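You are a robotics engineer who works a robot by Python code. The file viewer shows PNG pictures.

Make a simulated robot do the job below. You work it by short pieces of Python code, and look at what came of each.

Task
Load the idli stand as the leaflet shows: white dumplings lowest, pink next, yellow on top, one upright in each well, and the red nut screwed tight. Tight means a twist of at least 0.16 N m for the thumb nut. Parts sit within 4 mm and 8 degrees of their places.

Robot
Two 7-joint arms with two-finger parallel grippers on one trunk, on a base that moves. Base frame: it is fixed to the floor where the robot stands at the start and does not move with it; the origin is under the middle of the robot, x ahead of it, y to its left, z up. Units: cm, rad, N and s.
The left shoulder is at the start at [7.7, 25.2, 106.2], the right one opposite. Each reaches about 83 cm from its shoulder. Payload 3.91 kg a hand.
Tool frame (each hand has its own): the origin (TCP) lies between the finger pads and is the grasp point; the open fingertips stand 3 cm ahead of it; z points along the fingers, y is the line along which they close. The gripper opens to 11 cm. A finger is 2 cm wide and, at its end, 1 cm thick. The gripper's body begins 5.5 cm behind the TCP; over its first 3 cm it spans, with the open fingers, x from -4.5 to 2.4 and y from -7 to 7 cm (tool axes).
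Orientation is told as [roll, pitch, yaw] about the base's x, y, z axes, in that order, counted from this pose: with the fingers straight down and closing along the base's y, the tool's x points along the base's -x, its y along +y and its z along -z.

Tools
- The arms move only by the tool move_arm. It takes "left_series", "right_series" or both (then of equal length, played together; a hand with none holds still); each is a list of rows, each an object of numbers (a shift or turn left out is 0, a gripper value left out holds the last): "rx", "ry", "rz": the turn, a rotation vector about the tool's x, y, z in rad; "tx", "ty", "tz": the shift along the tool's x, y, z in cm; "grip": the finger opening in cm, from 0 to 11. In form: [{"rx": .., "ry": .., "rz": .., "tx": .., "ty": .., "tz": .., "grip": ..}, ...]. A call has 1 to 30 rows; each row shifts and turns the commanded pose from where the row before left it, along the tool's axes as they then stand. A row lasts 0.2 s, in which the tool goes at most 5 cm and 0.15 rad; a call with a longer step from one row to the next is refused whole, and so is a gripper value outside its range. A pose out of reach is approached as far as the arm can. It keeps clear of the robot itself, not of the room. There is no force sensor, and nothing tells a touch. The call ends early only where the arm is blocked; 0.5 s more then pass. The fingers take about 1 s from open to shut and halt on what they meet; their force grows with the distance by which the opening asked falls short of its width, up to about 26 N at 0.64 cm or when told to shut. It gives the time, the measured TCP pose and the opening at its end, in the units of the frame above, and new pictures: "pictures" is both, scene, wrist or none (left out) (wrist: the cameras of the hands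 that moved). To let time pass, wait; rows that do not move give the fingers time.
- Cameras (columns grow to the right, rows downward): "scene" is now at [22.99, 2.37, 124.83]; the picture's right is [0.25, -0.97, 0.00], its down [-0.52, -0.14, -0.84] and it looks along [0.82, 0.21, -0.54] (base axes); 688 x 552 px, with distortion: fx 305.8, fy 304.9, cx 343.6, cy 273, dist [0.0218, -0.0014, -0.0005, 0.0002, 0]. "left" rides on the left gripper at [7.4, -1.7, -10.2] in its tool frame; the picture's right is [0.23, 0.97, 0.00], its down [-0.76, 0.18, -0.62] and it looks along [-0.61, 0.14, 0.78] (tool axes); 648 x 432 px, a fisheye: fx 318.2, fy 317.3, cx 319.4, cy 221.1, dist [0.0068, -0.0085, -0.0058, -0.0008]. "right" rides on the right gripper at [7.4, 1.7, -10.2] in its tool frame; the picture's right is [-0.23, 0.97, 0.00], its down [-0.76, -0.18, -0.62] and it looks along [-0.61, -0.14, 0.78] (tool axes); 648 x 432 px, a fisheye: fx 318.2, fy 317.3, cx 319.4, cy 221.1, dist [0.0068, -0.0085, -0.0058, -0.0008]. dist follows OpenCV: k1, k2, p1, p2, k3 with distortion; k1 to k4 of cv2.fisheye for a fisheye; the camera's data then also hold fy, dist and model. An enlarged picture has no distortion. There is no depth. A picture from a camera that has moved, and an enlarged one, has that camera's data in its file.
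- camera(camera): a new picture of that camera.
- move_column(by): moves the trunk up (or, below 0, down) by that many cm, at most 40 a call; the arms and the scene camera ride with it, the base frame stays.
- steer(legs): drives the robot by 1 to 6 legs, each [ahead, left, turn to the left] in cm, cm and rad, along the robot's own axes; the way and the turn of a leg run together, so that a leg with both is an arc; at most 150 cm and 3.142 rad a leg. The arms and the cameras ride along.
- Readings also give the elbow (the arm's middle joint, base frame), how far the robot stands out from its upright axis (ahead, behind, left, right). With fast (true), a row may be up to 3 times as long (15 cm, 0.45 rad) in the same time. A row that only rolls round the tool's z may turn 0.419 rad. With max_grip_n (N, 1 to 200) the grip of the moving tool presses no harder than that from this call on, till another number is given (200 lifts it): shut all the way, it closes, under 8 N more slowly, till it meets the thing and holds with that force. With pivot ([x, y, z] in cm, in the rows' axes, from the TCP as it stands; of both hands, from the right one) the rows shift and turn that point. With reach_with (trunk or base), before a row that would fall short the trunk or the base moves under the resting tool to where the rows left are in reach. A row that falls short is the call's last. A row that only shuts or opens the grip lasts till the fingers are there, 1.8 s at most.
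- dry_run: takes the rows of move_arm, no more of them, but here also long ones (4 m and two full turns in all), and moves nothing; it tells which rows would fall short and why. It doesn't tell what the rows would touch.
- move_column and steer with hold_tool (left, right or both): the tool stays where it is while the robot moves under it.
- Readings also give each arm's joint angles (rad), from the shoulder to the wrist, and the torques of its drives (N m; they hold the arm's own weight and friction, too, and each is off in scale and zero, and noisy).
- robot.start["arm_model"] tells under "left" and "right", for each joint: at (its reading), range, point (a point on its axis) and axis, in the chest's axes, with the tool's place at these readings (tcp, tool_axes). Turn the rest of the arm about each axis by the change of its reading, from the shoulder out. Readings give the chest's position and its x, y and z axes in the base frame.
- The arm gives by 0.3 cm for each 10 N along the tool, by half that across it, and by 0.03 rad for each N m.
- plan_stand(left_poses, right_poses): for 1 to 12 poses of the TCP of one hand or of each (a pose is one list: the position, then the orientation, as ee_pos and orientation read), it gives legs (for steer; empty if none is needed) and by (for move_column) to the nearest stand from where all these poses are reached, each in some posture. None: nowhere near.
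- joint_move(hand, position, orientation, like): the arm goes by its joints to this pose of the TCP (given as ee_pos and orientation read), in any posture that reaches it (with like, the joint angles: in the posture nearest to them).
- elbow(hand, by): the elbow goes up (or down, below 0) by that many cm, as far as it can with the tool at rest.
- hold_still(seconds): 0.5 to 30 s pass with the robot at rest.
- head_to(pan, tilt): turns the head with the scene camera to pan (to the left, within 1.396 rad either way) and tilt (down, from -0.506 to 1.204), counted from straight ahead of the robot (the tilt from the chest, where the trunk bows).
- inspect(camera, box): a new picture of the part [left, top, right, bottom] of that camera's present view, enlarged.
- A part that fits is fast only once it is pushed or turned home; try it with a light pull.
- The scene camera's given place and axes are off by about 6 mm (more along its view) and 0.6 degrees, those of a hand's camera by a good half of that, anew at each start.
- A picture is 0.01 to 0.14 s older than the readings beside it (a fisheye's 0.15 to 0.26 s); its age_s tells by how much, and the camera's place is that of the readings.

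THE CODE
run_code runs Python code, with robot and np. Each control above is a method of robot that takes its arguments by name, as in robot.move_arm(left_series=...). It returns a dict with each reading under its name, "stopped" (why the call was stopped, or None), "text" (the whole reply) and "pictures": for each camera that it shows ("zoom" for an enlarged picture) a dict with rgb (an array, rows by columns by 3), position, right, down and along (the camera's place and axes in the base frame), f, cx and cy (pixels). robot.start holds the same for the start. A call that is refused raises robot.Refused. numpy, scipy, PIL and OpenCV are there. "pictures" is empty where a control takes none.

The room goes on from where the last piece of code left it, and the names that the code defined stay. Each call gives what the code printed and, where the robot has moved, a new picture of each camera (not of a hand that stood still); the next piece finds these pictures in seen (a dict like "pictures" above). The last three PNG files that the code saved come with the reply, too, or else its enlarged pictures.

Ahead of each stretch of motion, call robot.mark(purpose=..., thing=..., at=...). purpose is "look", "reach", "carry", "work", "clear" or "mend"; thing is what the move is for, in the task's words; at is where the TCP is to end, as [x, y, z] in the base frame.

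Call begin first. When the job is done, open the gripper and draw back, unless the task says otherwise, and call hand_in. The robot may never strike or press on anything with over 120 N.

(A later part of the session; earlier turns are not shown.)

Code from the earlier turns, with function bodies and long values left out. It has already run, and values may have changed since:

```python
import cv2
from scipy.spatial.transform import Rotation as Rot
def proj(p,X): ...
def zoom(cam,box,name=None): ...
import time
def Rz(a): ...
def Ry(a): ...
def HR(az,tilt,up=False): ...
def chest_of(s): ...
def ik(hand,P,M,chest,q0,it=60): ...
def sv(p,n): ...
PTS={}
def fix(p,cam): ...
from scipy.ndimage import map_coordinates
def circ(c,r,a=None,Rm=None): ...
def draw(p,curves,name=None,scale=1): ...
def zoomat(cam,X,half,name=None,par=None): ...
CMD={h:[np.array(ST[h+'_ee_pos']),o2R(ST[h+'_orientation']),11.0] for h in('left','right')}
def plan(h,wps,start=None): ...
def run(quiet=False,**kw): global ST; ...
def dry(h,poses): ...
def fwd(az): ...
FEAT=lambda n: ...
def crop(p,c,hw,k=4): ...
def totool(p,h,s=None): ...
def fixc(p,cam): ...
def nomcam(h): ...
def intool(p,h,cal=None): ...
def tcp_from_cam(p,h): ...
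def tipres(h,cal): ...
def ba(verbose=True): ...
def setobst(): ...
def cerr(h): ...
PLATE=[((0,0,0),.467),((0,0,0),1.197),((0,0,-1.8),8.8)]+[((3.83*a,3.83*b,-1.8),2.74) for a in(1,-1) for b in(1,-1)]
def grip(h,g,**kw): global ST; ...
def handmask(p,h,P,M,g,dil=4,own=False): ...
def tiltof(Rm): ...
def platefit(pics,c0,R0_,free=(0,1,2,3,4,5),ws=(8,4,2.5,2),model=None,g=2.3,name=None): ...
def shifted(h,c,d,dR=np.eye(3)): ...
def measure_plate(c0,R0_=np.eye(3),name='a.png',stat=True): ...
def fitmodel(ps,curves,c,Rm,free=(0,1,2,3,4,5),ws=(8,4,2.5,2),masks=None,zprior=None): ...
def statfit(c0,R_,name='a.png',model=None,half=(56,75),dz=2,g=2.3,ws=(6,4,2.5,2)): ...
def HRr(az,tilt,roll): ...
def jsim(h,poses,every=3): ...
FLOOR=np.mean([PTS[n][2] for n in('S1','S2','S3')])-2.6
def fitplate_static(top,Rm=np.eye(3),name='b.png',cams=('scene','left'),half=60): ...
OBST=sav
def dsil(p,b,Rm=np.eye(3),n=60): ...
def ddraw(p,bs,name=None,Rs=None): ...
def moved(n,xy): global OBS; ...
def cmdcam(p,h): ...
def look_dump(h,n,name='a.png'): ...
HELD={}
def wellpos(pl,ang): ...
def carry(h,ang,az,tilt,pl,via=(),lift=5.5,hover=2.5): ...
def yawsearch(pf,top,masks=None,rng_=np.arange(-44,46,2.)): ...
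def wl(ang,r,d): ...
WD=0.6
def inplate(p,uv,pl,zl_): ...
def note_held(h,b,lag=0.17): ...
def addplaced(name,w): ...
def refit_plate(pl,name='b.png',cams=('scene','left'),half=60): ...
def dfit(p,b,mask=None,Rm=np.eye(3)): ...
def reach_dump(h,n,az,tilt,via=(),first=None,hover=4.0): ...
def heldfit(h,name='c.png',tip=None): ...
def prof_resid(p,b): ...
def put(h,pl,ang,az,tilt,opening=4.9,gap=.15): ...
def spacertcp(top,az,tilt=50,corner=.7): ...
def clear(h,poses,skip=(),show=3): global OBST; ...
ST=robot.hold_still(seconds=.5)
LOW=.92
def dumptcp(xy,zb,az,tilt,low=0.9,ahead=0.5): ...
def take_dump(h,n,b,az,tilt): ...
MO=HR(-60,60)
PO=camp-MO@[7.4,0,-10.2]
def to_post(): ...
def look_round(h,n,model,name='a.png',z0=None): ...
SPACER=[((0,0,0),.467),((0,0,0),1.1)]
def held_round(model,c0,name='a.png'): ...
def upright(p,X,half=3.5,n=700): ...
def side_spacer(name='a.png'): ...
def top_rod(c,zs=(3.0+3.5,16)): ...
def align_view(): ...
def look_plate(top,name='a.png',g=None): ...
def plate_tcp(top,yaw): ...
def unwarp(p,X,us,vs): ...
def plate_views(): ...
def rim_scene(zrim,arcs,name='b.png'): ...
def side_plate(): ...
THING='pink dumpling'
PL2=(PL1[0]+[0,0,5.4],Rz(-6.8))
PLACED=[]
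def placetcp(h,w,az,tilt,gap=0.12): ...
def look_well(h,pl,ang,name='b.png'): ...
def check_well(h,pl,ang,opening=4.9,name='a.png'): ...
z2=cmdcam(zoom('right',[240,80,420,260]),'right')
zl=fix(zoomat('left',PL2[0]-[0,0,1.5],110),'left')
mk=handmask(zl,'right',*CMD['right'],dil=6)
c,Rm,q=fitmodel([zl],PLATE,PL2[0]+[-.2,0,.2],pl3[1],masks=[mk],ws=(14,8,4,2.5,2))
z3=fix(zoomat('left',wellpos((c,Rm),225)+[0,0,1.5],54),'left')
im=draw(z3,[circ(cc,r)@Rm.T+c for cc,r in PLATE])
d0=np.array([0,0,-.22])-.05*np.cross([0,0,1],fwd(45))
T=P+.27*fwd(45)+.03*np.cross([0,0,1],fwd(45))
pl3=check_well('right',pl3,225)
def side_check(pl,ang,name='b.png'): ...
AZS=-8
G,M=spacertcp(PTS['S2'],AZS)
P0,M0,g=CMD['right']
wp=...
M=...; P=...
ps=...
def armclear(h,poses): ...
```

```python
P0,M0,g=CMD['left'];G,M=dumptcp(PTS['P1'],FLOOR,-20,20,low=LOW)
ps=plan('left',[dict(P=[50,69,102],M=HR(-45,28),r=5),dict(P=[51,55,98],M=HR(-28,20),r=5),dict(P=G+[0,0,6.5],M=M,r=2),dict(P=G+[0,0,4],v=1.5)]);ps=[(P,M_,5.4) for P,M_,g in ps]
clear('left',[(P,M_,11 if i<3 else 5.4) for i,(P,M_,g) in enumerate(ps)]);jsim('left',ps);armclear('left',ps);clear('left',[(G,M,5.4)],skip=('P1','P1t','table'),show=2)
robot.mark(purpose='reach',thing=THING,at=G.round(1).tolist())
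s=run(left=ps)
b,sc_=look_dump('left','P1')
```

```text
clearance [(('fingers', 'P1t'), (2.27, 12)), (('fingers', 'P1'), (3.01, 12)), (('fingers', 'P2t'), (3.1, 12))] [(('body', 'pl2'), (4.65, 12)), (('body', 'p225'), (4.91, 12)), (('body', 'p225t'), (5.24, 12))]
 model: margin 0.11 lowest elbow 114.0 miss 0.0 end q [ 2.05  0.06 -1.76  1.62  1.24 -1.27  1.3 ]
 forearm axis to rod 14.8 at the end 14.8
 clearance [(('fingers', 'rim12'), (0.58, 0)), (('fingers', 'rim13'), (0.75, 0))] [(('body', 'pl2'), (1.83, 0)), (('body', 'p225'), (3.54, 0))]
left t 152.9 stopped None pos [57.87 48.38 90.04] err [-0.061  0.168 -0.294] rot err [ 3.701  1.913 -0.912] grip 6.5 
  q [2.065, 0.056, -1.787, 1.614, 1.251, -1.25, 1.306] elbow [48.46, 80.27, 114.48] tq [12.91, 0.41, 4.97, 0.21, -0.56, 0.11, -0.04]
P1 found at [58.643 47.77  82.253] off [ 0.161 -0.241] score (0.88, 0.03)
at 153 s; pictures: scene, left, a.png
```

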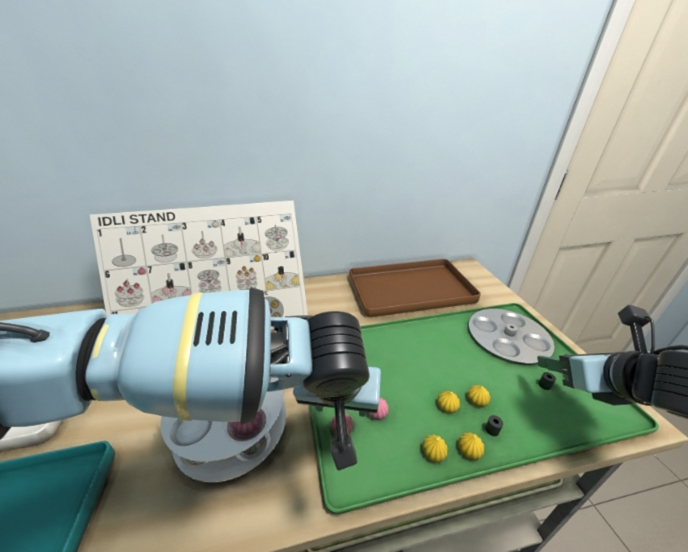

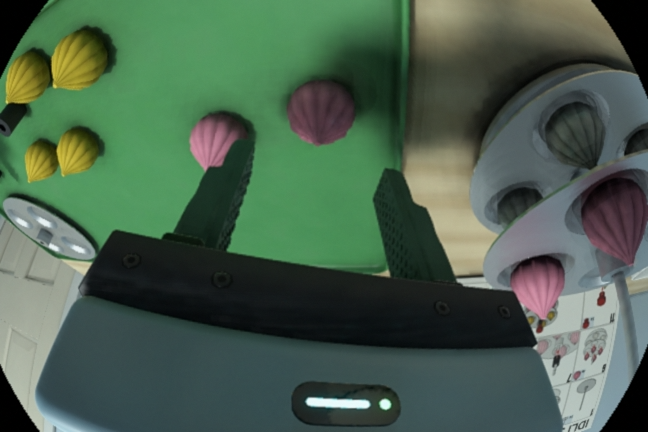

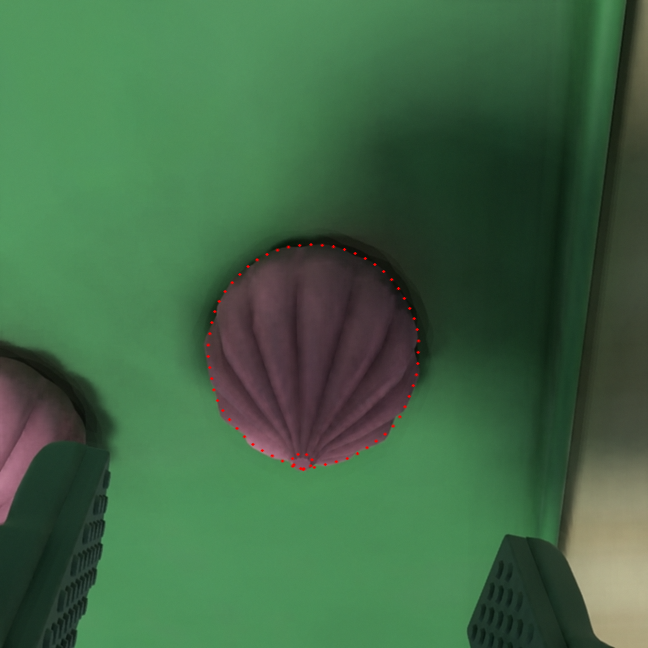

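```python
time.sleep(.6);LOW=1.08
take_dump('left','P1',b,-20,20);LOW=.92
PL2t=(PL2[0],Rot.from_euler('xy',[1.9,0],degrees=True).as_matrix()@Rz(-6.9));print(tiltof(PL2t[1]))
ps=carry('left',45,-98,20,PL2t,via=[dict(P=[50,53,98],M=HR(-32,20),r=4),dict(P=[48.5,66,99],M=HR(-52,20),r=6),dict(P=[56,78,100],M=HR(-80,20),r=6)],lift=7.5)
def heldclear(h,ps):
    o=[]
    for P,M,g in ps:
        b_=P+M@HELD[h][0];o.append(min((max(np.linalg.norm(b_[:2]-c)-r-2,b_[2]-z1),n) for n,(c,r,z0,z1) in OBST.items() if n!='table' and not n.startswith('rim')))
    print(' held dumpling',[(round(float(d),1),n) for d,n in sorted(o)[:3]])
heldclear('left',ps);armclear('left',ps)
```

```text
err [ 0.118 -0.111 -0.054]
left grip 3.64 t 156.3 None
in hand [1.049 0.004 4.132] shift [-0.148  0.058  0.   ] (0.53, 0.0)
in hand [ 1.121 -0.007  3.96 ] change (base axes) [-0.123  0.033  0.137] corner over bottom 0.94
(array([ 0. , -1.9]), np.float64(-6.9))
 clearance [(('fingers', 'rod'), (2.1, 16)), (('fingers', 'pl2'), (3.08, 16)), (('fingers', 'p315'), (4.89, 16))] [(('body', 'rod'), (2.48, 16)), (('body', 'p225t'), (6.92, 0)), (('body', 'p225'), (7.43, 0))]
 model: margin 0.24 lowest elbow 113.5 miss 0.0 end q [ 2.07  0.58 -1.62  1.43  1.88 -1.32 -0.89]
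 held dumpling [(2.1, 'pl2'), (2.9, 'P2'), (3.0, 'P2')]
 forearm axis to rod 14.2 at the end 17.3
at 156 s; pictures: scene, left, c.png
```

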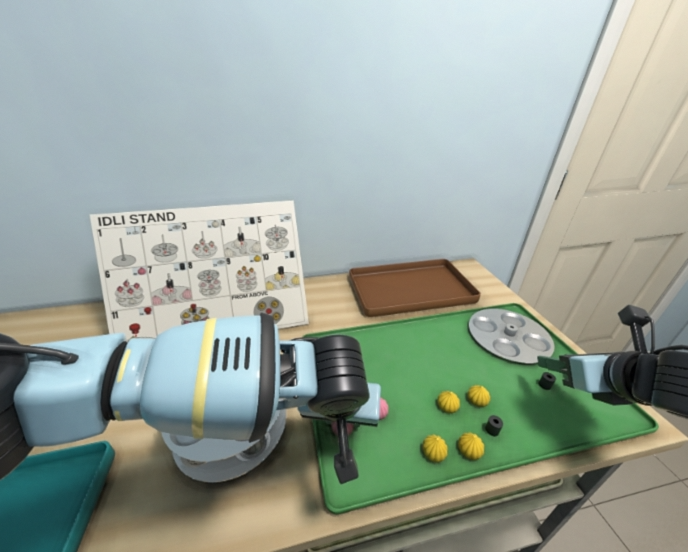

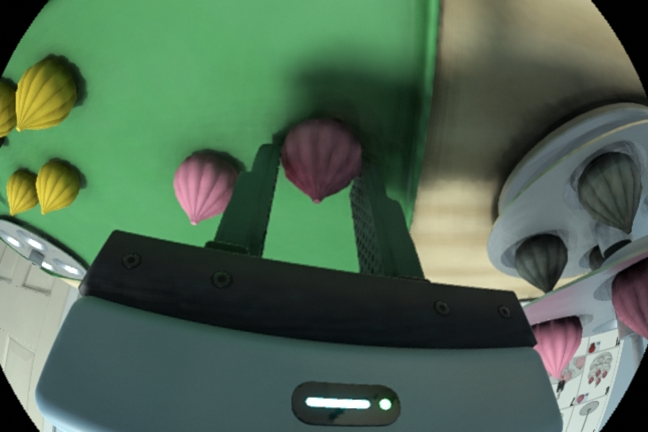

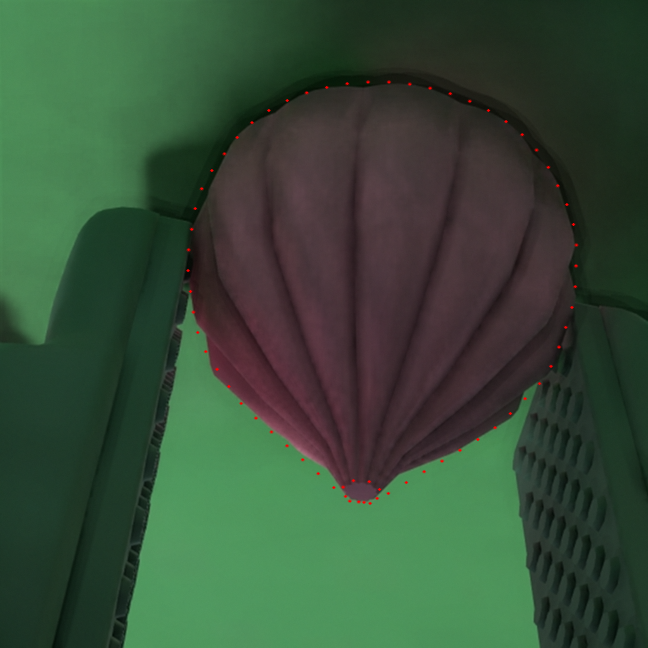

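```python
s=run(left=ps)
pl=look_well('left',PL2t,45)
```

```text
left t 160.6 stopped None pos [66.05 69.63 96.47] err [-0.064  0.181 -0.186] rot err [ 4.026 -0.571 -2.577] grip 3.64 
  q [2.075, 0.579, -1.632, 1.433, 1.88, -1.314, -0.892] elbow [44.73, 97.2, 115.2] tq [13.86, 0.02, 5.52, 0.61, 0.24, 0.18, 0.04]
plate by hand camera [61.782 66.082 92.283] off [-0.018  0.332  0.063] (array([-0.3 ,  1.93]), np.float64(-8.7)) ([181], 0.45, 0.83)
in hand [1.082 0.002 4.017] change (base axes) [ 0.002 -0.057 -0.041] corner over bottom 0.98
at 161 s; pictures: scene, left, c.png, b.png
```

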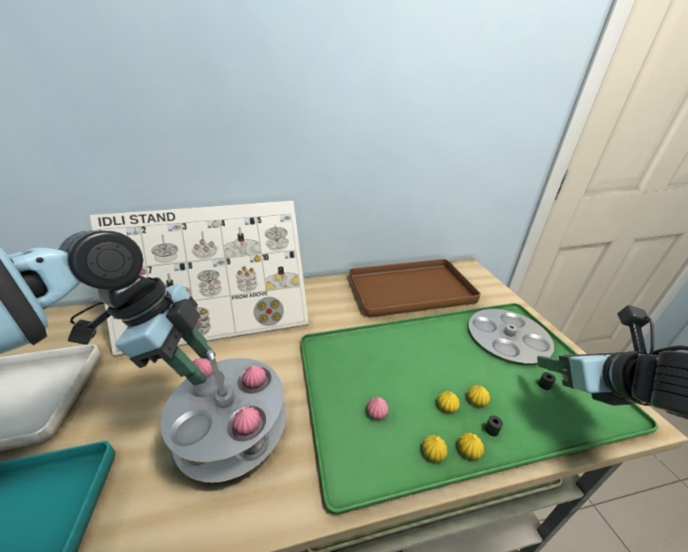

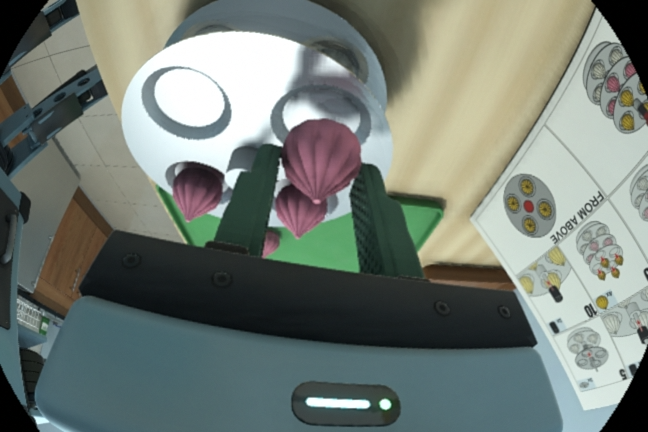

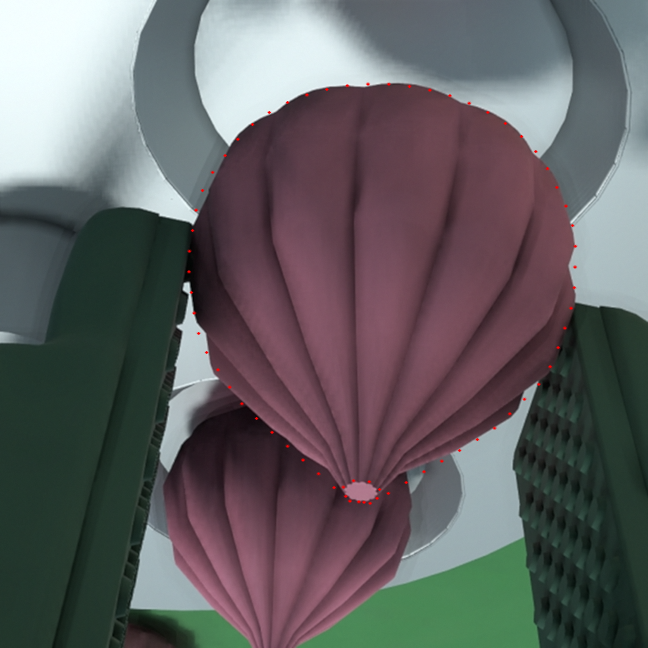

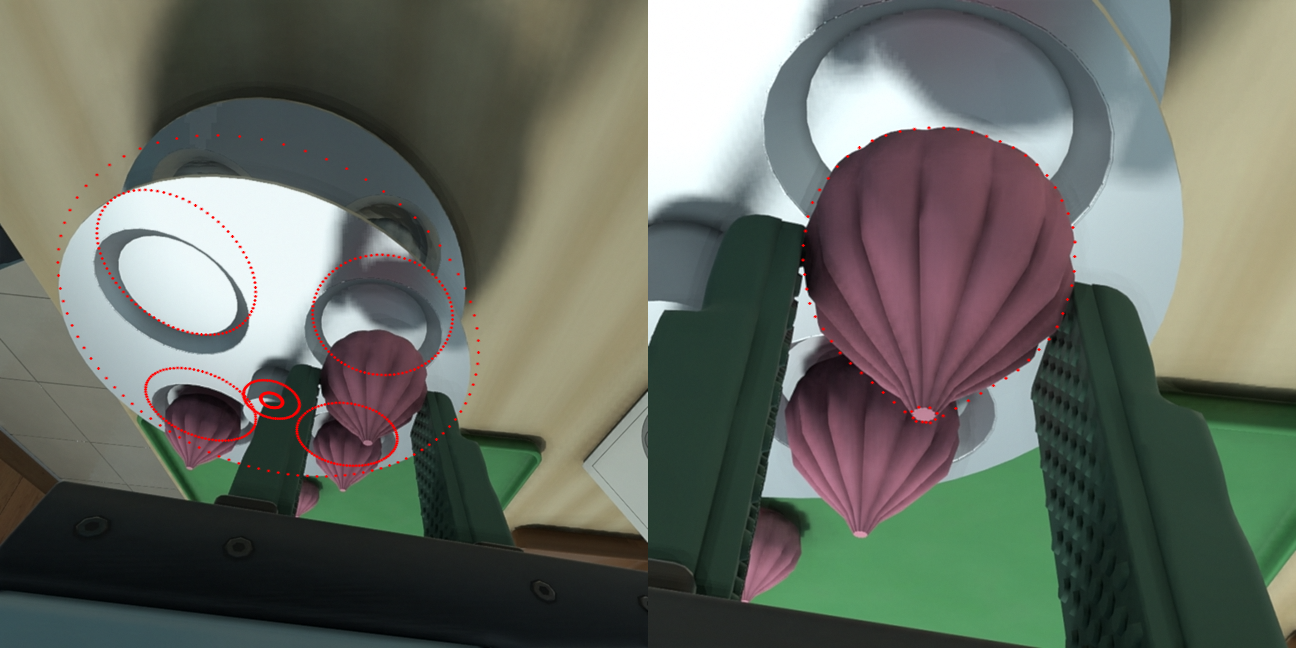

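```python
def robust_plate(z,pl,mk,rng_=.6):
    g=cv2.GaussianBlur(np.log(z['rgb'].astype(np.float32).mean(2)+20),(0,0),2.0);gx=cv2.Sobel(g,cv2.CV_32F,1,0)/8;gy=cv2.Sobel(g,cv2.CV_32F,0,1)/8
    aa=np.linspace(0,2*np.pi,60,endpoint=False);best_=[]
    Xs=[circ(cc,r,aa)@pl[1].T+pl[0] for cc,r in PLATE[2:]];X=np.vstack(Xs);uv0=proj(z,X)
    t=np.vstack([np.gradient(proj(z,x),axis=0) for x in Xs]);n=np.c_[t[:,1],-t[:,0]];n/=np.linalg.norm(n,axis=1)[:,None]
    J=np.stack([(proj(z,X+.2*e)-uv0)/.2 for e in np.eye(3)],-1)
    ok=(map_coordinates(mk.astype(np.float32),[uv0[:,1],uv0[:,0]],order=0,cval=1)<.5)
    s=np.arange(-rng_,rng_+.01,.1);D=np.stack(np.meshgrid(s,s,s),-1).reshape(-1,3);UV=uv0[None]+np.einsum('pij,dj->dpi',J,D)
    v=np.abs(map_coordinates(gx,[UV[...,1],UV[...,0]],order=1)*n[:,0]+map_coordinates(gy,[UV[...,1],UV[...,0]],order=1)*n[:,1])
    sc_=(np.sqrt(np.minimum(v,.03))*ok).sum(1);d=D[sc_.argmax()]
    c,Rm,q=fitmodel([z],PLATE,pl[0]+d,pl[1],free=(0,1,2,5),masks=[mk],ws=(4,))
    return fitmodel([z],PLATE,c,Rm,masks=[mk],ws=(4,3,2.5,2))
def look_well(h,pl,ang,name='b.png'):
    time.sleep(.25);P,M,g=CMD[h]
    z=cmdcam(zoom(h,[150,10,510,290] if h=='right' else [120,10,480,290]),h);mk=handmask(z,h,P,M,3.7,own=True)
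    bb=P+M@HELD[h][0];Rd=M@HELD[h][1]
    for b_ in [bb]+PLACED: 
        q,n=dsil(z,b_);cv2.fillConvexPoly(mk,(q+8*n).astype(np.int32),1)
    c,Rm,q=robust_plate(z,pl,mk)
    print('plate by hand camera',c,'off',c-pl[0],tiltof(Rm),q)
    im=draw(z,[circ(cc,r)@Rm.T+c for cc,r in PLATE]);heldfit(h,'c.png');z2=cmdcam(zoom(h,[240,90,420,270]),h)
    sv(np.hstack([im,ddraw(z2,[P+M@HELD[h][0]],Rs=[Rd])]),name);return c,Rm
pl=look_well('left',PL2t,45)
```

```text
plate by hand camera [61.64  65.184 92.387] off [-0.16  -0.566  0.167] (array([ 0.33, -1.81]), np.float64(-6.5)) ([358], 0.22, 0.97)
in hand [1.083 0.003 4.014] change (base axes) [0.    0.002 0.003] corner over bottom 0.98
at 161 s; pictures: c.png, b.png
```

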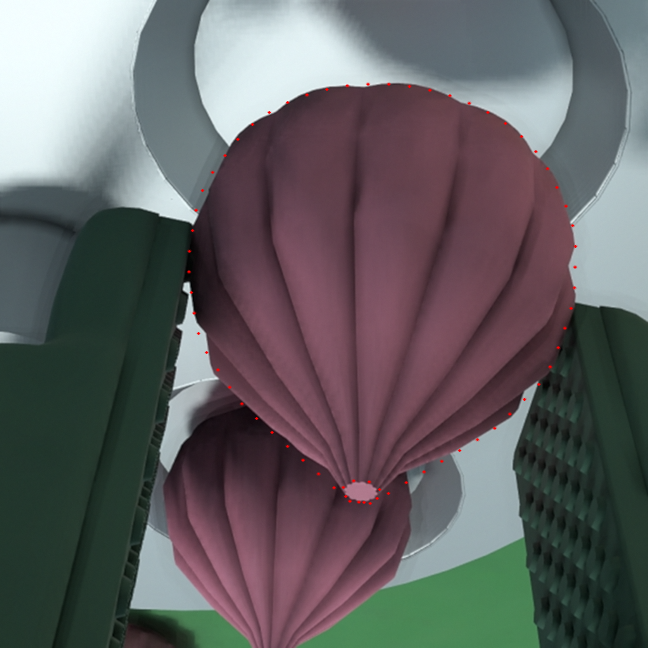

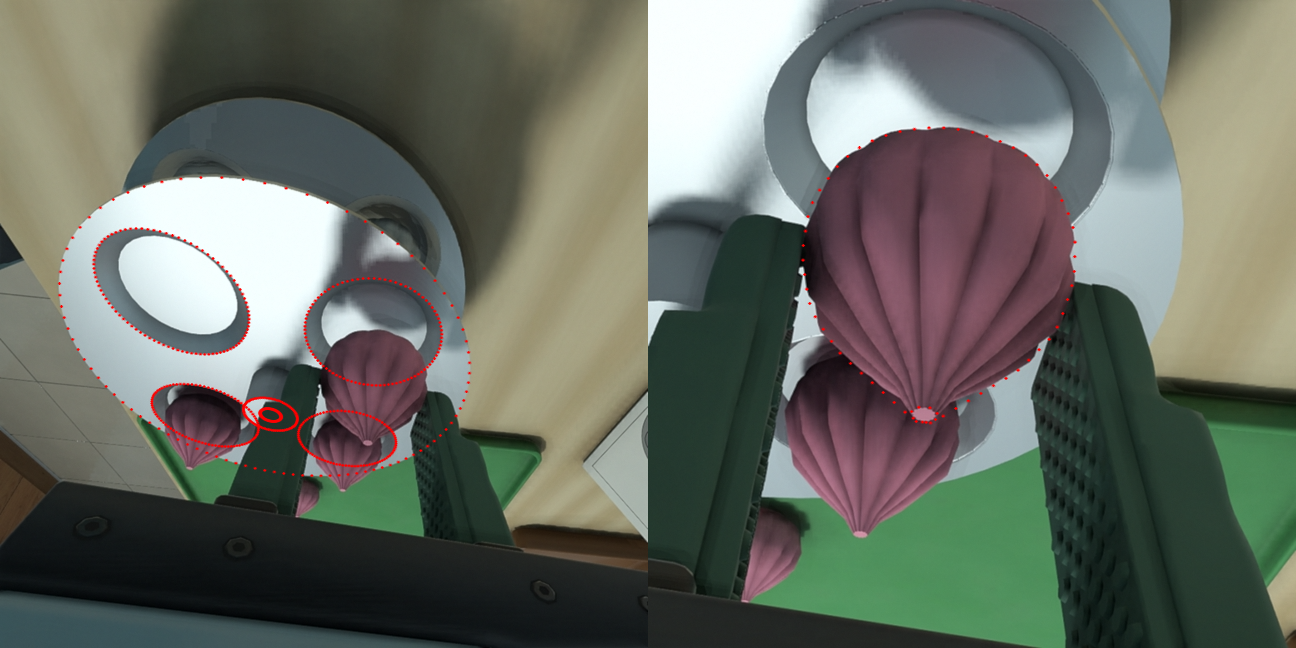

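```python
def check_well(h,pl,ang,opening=4.9,name='a.png'):
    P,M,g=CMD[h];z=cmdcam(zoom(h,[150,10,510,290] if h=='right' else [120,10,480,290]),h);z2=cmdcam(zoom(h,[240,80,420,260]),h);mk=handmask(z,h,P,M,opening,own=True)
    for b_ in [wellpos(pl,ang)-[0,0,WD]]+PLACED:
        q,n=dsil(z,b_);cv2.fillConvexPoly(mk,(q+12*n).astype(np.int32),1)
    c,Rm,q=robust_plate(z,pl,mk,.4);c,Rm,q=fitmodel([z],PLATE,c,Rm,masks=[mk],ws=(6,4,2.5,2));print('plate now',c-pl[0],tiltof(Rm),q)
    w=wellpos((c,Rm),ang)
    sv(np.hstack([draw(z,[circ(cc,r)@Rm.T+c for cc,r in PLATE]),ddraw(z2,[w-Rm@[0,0,WD]],Rs=[Rm])]),name);return c,Rm
def put(h,pl,ang,az,tilt,opening=4.9,gap=.1):
    T,M=placetcp(h,wellpos(pl,ang),az,tilt,gap);print('fingertip over plate',((T+M@[1,0,3])[2]-wellpos(pl,ang)[2]).round(2))
    s=run(**{h:plan(h,[dict(P=T+[0,0,1.0],v=1.3),dict(P=T,v=.6)])},quiet=True)
    robot.mark(purpose='clear',thing=THING,at=(T+[0,0,4]).round(1).tolist())
    grip(h,opening);time.sleep(.4);return check_well(h,pl,ang,opening)
pl3=put('left',pl,45,-98,20)
```

```text
fingertip over plate 0.48
left grip 4.85 t 162.2 None
plate now [0.021 0.26  0.056] (array([0.13, 0.15]), np.float64(-6.7)) ([351], 0.21, 0.99)
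at 162 s; pictures: scene, left, a.png
```

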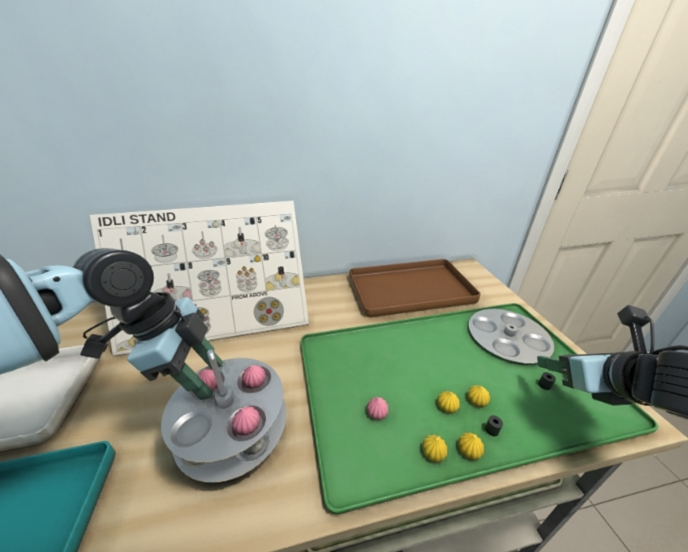

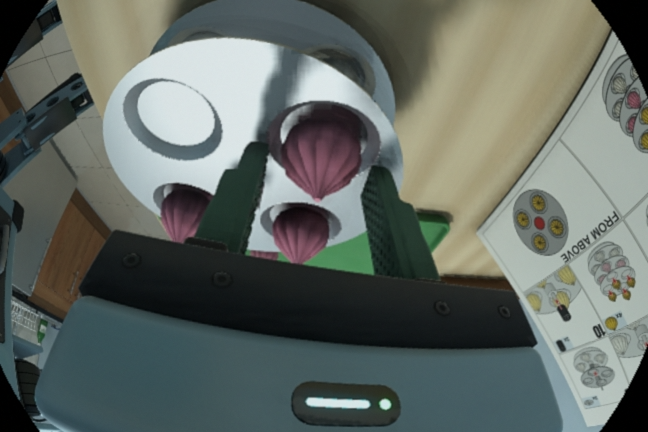

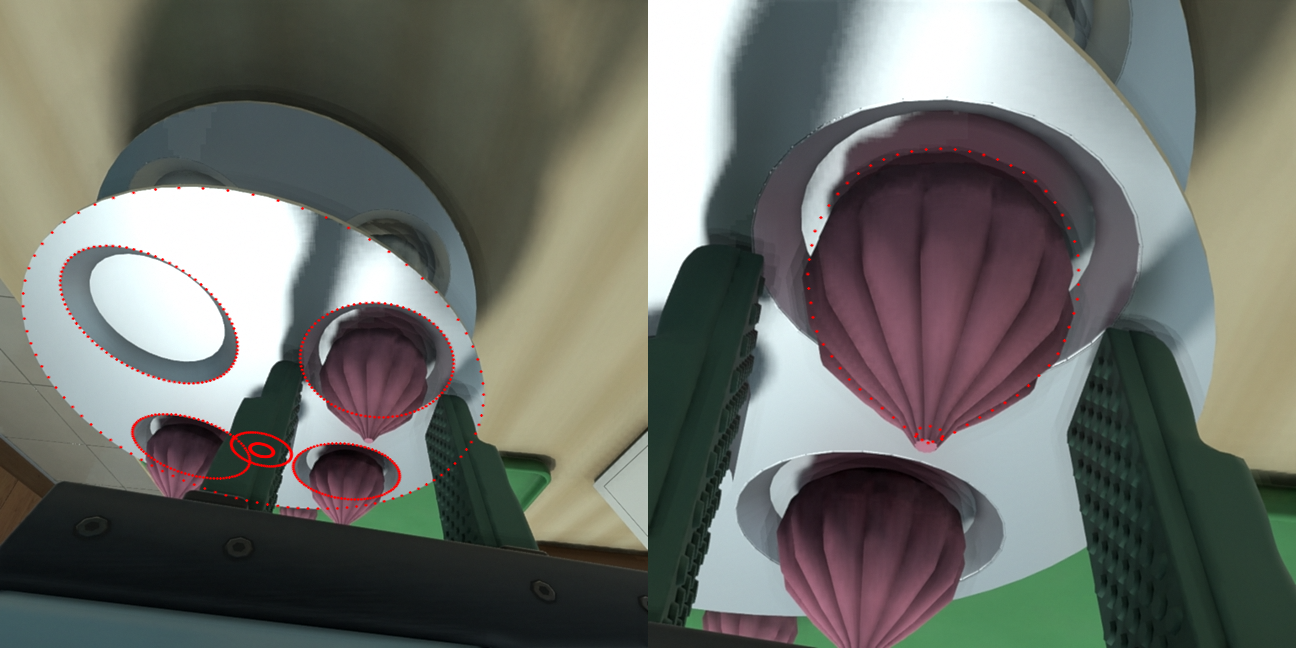

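```python
addplaced('p45',wellpos(PL2,45))
P0,M0,g=CMD['left']
ps=reach_dump('left','P2',-38,20,first=[dict(P=P0+[0,0,4.5]-M0[:,2]*3,v=2.5,r=3)],via=[dict(P=[56,78,101],M=HR(-80,20),r=6),dict(P=[48.5,66,100],M=HR(-52,20),r=6),dict(P=[51,51,98],M=HR(-40,20),r=5)])
armclear('left',ps+plan('left',[dict(P=ps[-1][0]-[0,0,4])],start=ps[-1]));dry('left',ps+plan('left',[dict(P=ps[-1][0]-[0,0,4])],start=ps[-1]))
```

```text
clearance [(('fingers', 'p45t'), (1.44, 0)), (('fingers', 'rod'), (1.77, 0)), (('fingers', 'p45'), (1.79, 0))] [(('body', 'rod'), (2.46, 0)), (('body', 'pl2'), (8.29, 18)), (('body', 'p45t'), (8.34, 0))]
 clearance [(('fingers', 'Y1'), (4.55, 0)), (('fingers', 'Y1t'), (5.33, 0))] [(('body', 'Y1t'), (5.74, 0)), (('body', 'pl2'), (6.05, 0))]
 model: margin 0.24 lowest elbow 114.1 miss 0.0 end q [ 2.05 -0.11 -1.78  1.34  1.37 -1.13  0.87]
 forearm axis to rod 13.7 at the end 13.7
every row is in reach
at 162 s; pictures: scene
```

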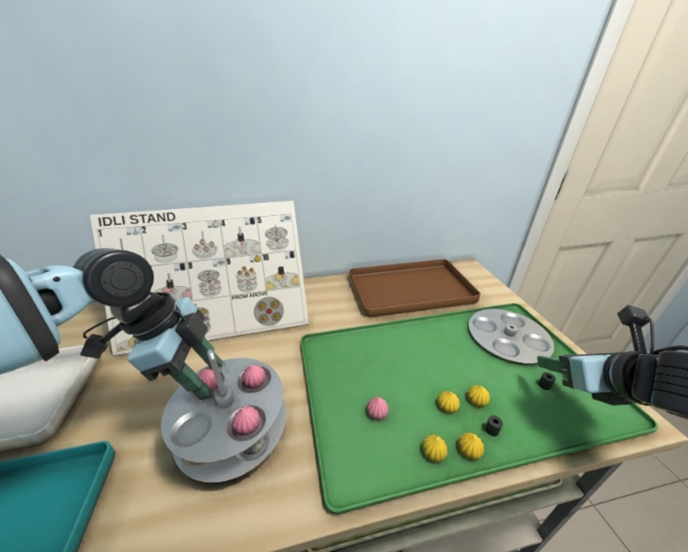

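```python
s=run(left=ps)
b,sc_=look_dump('left','P2')
```

```text
left t 166.4 stopped None pos [59.69 41.71 90.31] err [ 0.044  0.138 -0.024] rot err [ 2.377  4.571 -0.115] grip 5.6 
  q [2.047, -0.101, -1.763, 1.344, 1.363, -1.15, 0.862] elbow [48.05, 74.97, 113.71] tq [12.82, 0.37, 4.68, -0.08, -0.48, 0.19, -0.06]
P2 found at [59.846 41.106 82.253] off [-0.262 -0.106] score (1.0, -0.02)
at 166 s; pictures: scene, left, a.png
```

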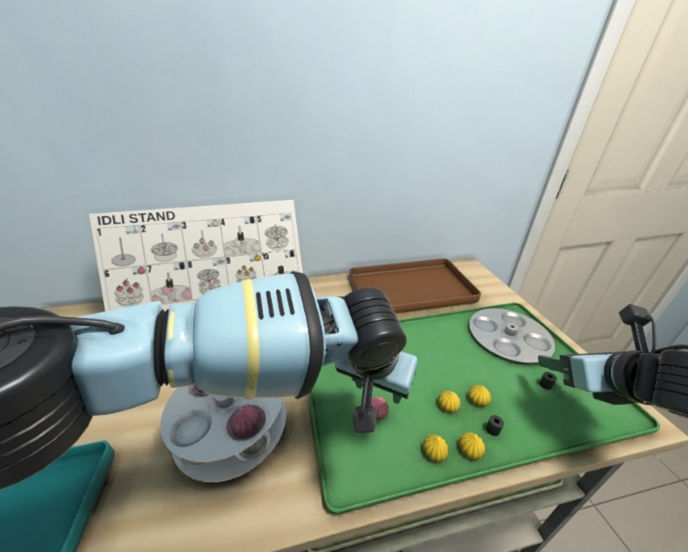

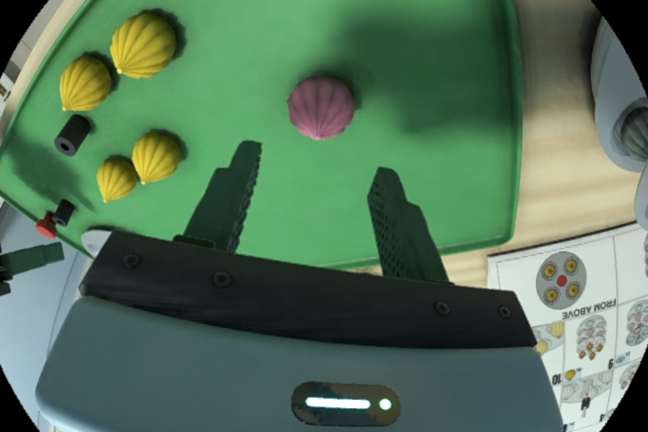

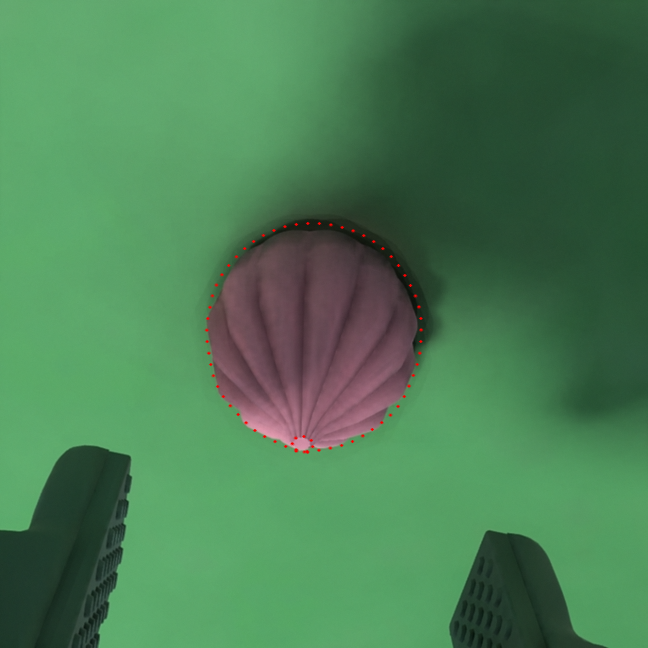

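```python
take_dump('left','P2',b,-38,20)
ps=carry('left',135,-50,20,PL2,via=[dict(P=[51,51,98],r=4),dict(P=[49.5,64,99.5],M=HR(-45,20),r=5)],lift=7);heldclear('left',ps);armclear('left',ps)
s=run(left=ps)
pl=look_well('left',PL2,135)
```

```text
err [ 0.036  0.023 -0.164]
left grip 3.66 t 169.2 None
in hand [ 0.832 -0.019  4.04 ] shift [-0.001 -0.024  0.   ] (0.7, 0.1)
in hand [ 0.747 -0.017  3.851] change (base axes) [ 0.013 -0.008  0.207] corner over bottom 0.71
 clearance [(('fingers', 'pl2'), (2.73, 13)), (('fingers', 'p225'), (3.43, 13)), (('fingers', 'p45'), (3.5, 13))] [(('body', 'rod'), (3.66, 13)), (('body', 'p225t'), (9.75, 3)), (('body', 'p45t'), (9.99, 13))]
 model: margin 0.27 lowest elbow 113.0 miss 0.0 end q [ 2.16  0.79 -1.74  2.02  1.5  -1.14  0.39]
 held dumpling [(2.0, 'pl2'), (3.2, 'pl2'), (3.5, 'p225')]
 forearm axis to rod 14.6 at the end 17.8
left t 172.9 stopped None pos [58.06 70.49 96.22] err [-0.006 -0.002 -0.094] rot err [-1.32   0.119  0.322] grip 3.66 
  q [2.187, 0.791, -1.749, 2.018, 1.508, -1.136, 0.384] elbow [40.59, 103.31, 117.31] tq [11.17, -0.73, 4.88, 0.23, -0.31, 0.27, 0.05]
plate by hand camera [61.812 65.548 92.316] off [ 0.012 -0.202  0.096] (array([0.01, 0.06]), np.float64(-6.7)) ([254], 0.2, 0.95)
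in hand [0.524 0.08  4.411] change (base axes) [ 0.332 -0.245 -0.45 ] corner over bottom 1.16
at 173 s; pictures: scene, left, c.png, b.png
```

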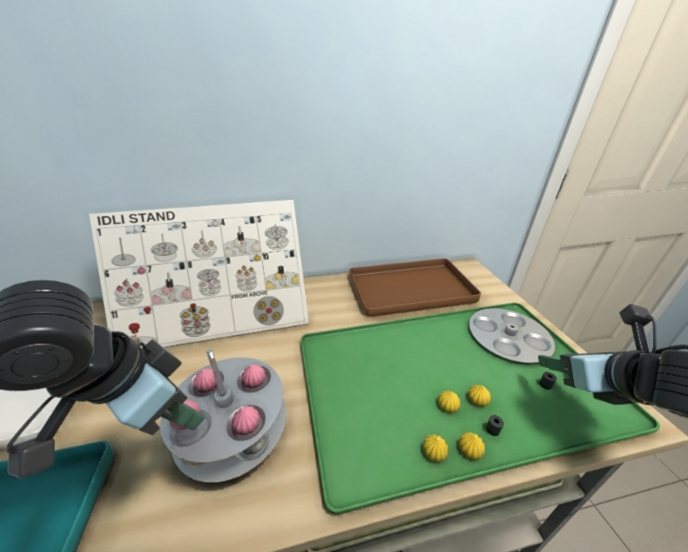

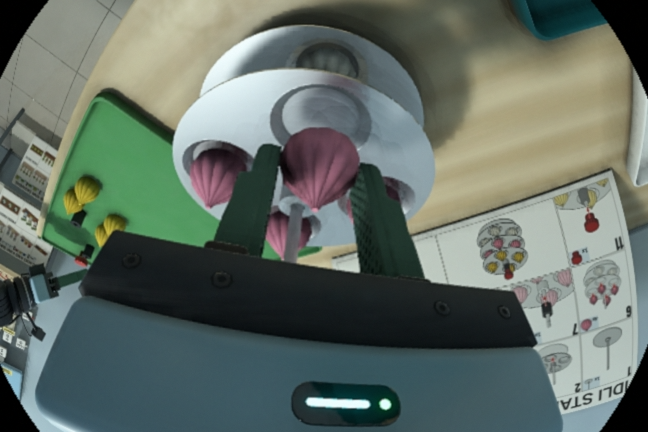

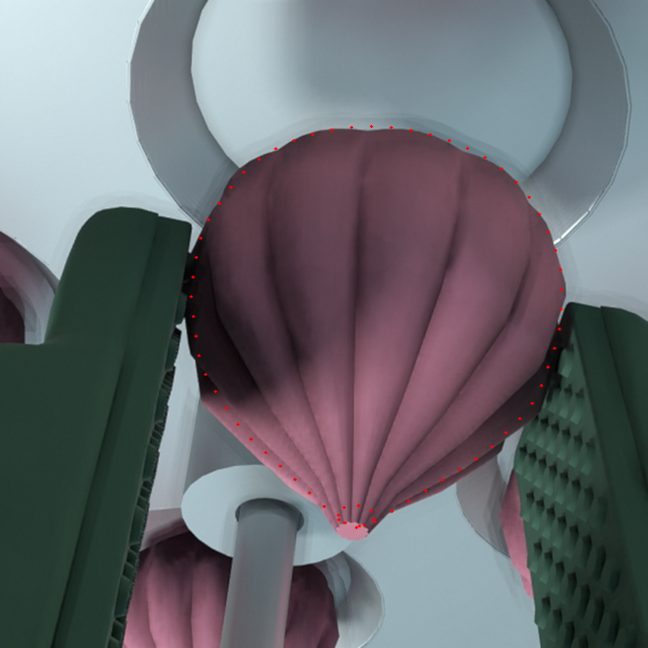

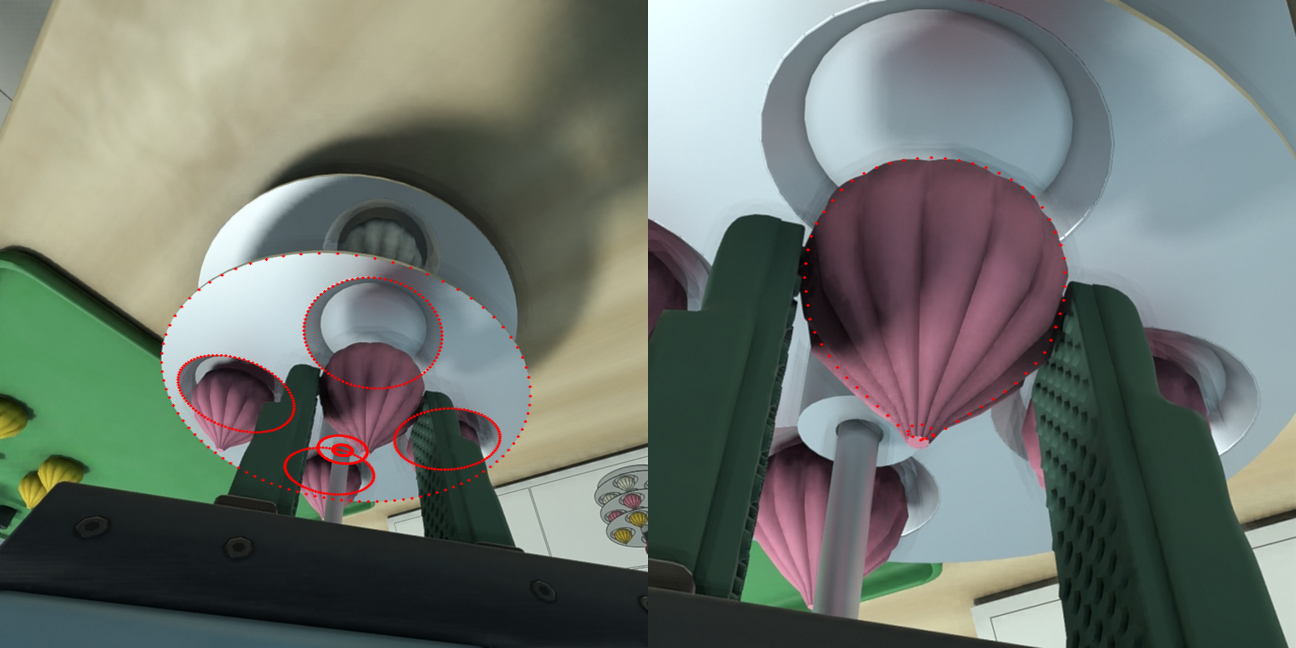

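```python
heldfit('left',tip=np.array([352,530.]))
assert abs(HELD['left'][0][2]-3.88)<.15
pl3=put('left',pl,135,-50,20,gap=.18)
```

```text
in hand [0.689 0.009 3.944] change (base axes) [-0.256  0.195  0.383] corner over bottom 0.78
fingertip over plate 0.36
left grip 4.87 t 174.3 None
plate now [-0.019  0.006  0.02 ] (array([-0.01,  0.13]), np.float64(-6.6)) ([172], 0.19, 0.99)
at 174 s; pictures: scene, left, c.png, a.png
```

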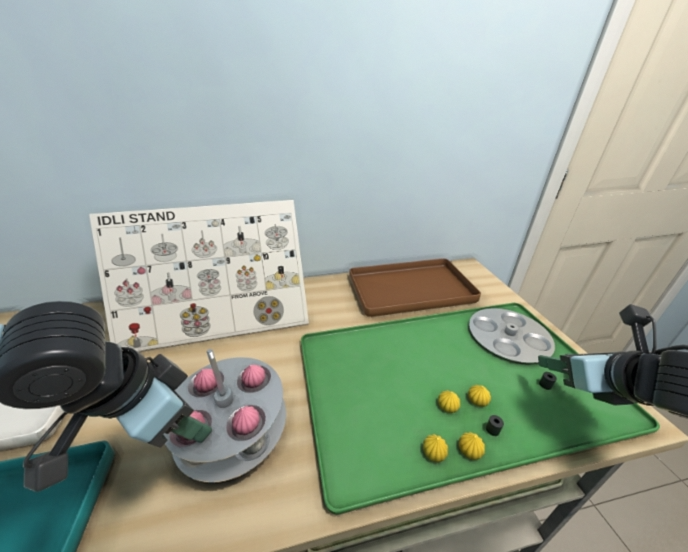

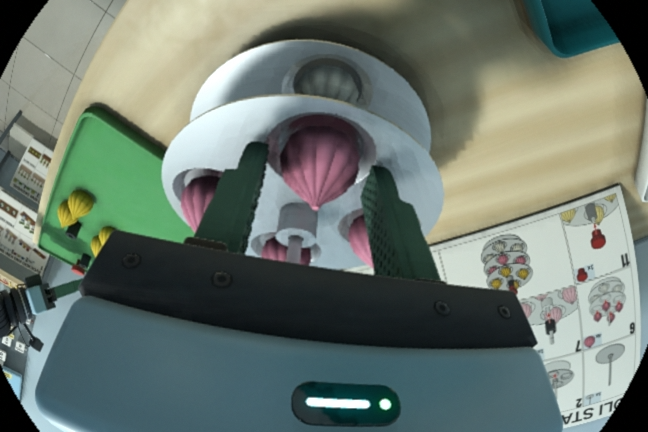

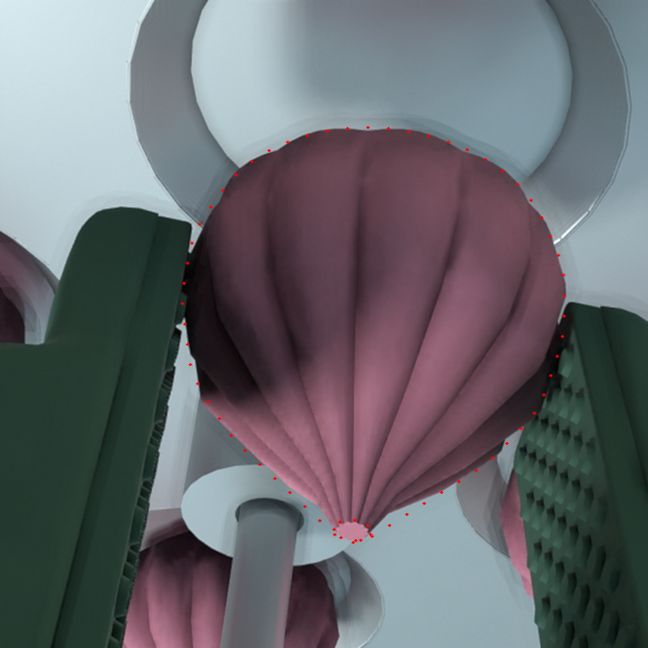

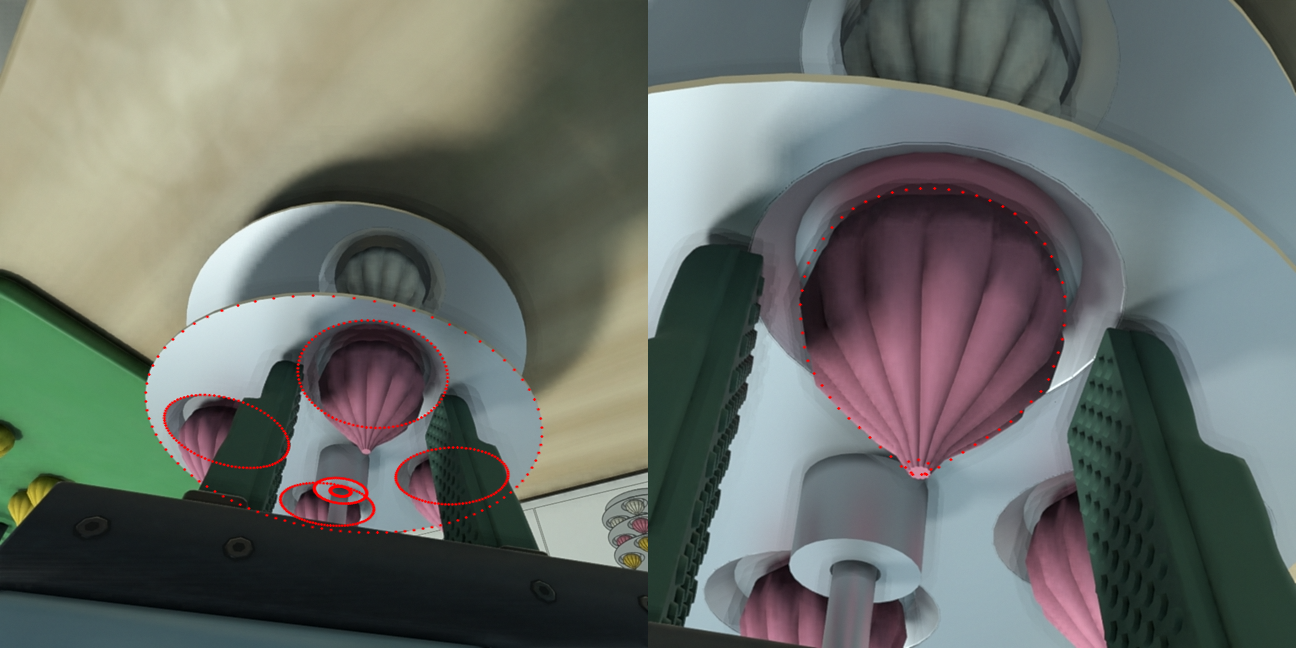

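```python
addplaced('p135',wellpos(PL2,135))
P0,M0,g=CMD['left']
ps=plan('left',[dict(P=P0+[0,0,4.0]-M0[:,2]*3,v=2.5,r=3),dict(P=PO,M=MO)]);ps=[(P,M_,(g if i<3 else 11)) for i,(P,M_,_) in enumerate(ps)]
clear('left',ps);robot.mark(purpose='clear',thing=THING,at=PO.round(1).tolist())
s=run(left=ps,max_grip_n=200);time.sleep(.3)
PL2b=refit_plate(PL2,cams=('scene','left'),half=90)
c2,c=look_round('right','S2',SPACER)
```

```text
clearance [(('fingers', 'p135t'), (1.43, 0)), (('fingers', 'p135'), (1.54, 0)), (('fingers', 'pl2'), (2.87, 0))] [(('body', 'rod'), (3.99, 0)), (('body', 'p135t'), (8.3, 0)), (('body', 'p135'), (9.48, 0))]
left t 176.4 stopped None pos [ 53.55  80.14 103.53] err [ 0.001  0.156 -0.079] rot err [-0.81  -2.199  4.797] grip 10.99 
  q [2.014, 1.463, -1.597, 2.267, 1.937, -0.538, -0.461] elbow [21.94, 114.64, 114.2] tq [6.2, -0.22, 4.46, 0.68, 0.16, 0.53, 0.02]
plate [61.566 65.695 92.531] (array([ 0.56, -0.05]), np.float64(-6.8)) ([786, 146], 0.36, 0.84)
S2 found at [58.597  7.554 84.852] off [0.021 0.014] by size z -0.05 ([319], 0.24, 1.0) 3.6
at 176 s; pictures: scene, left, b.png, a.png
```

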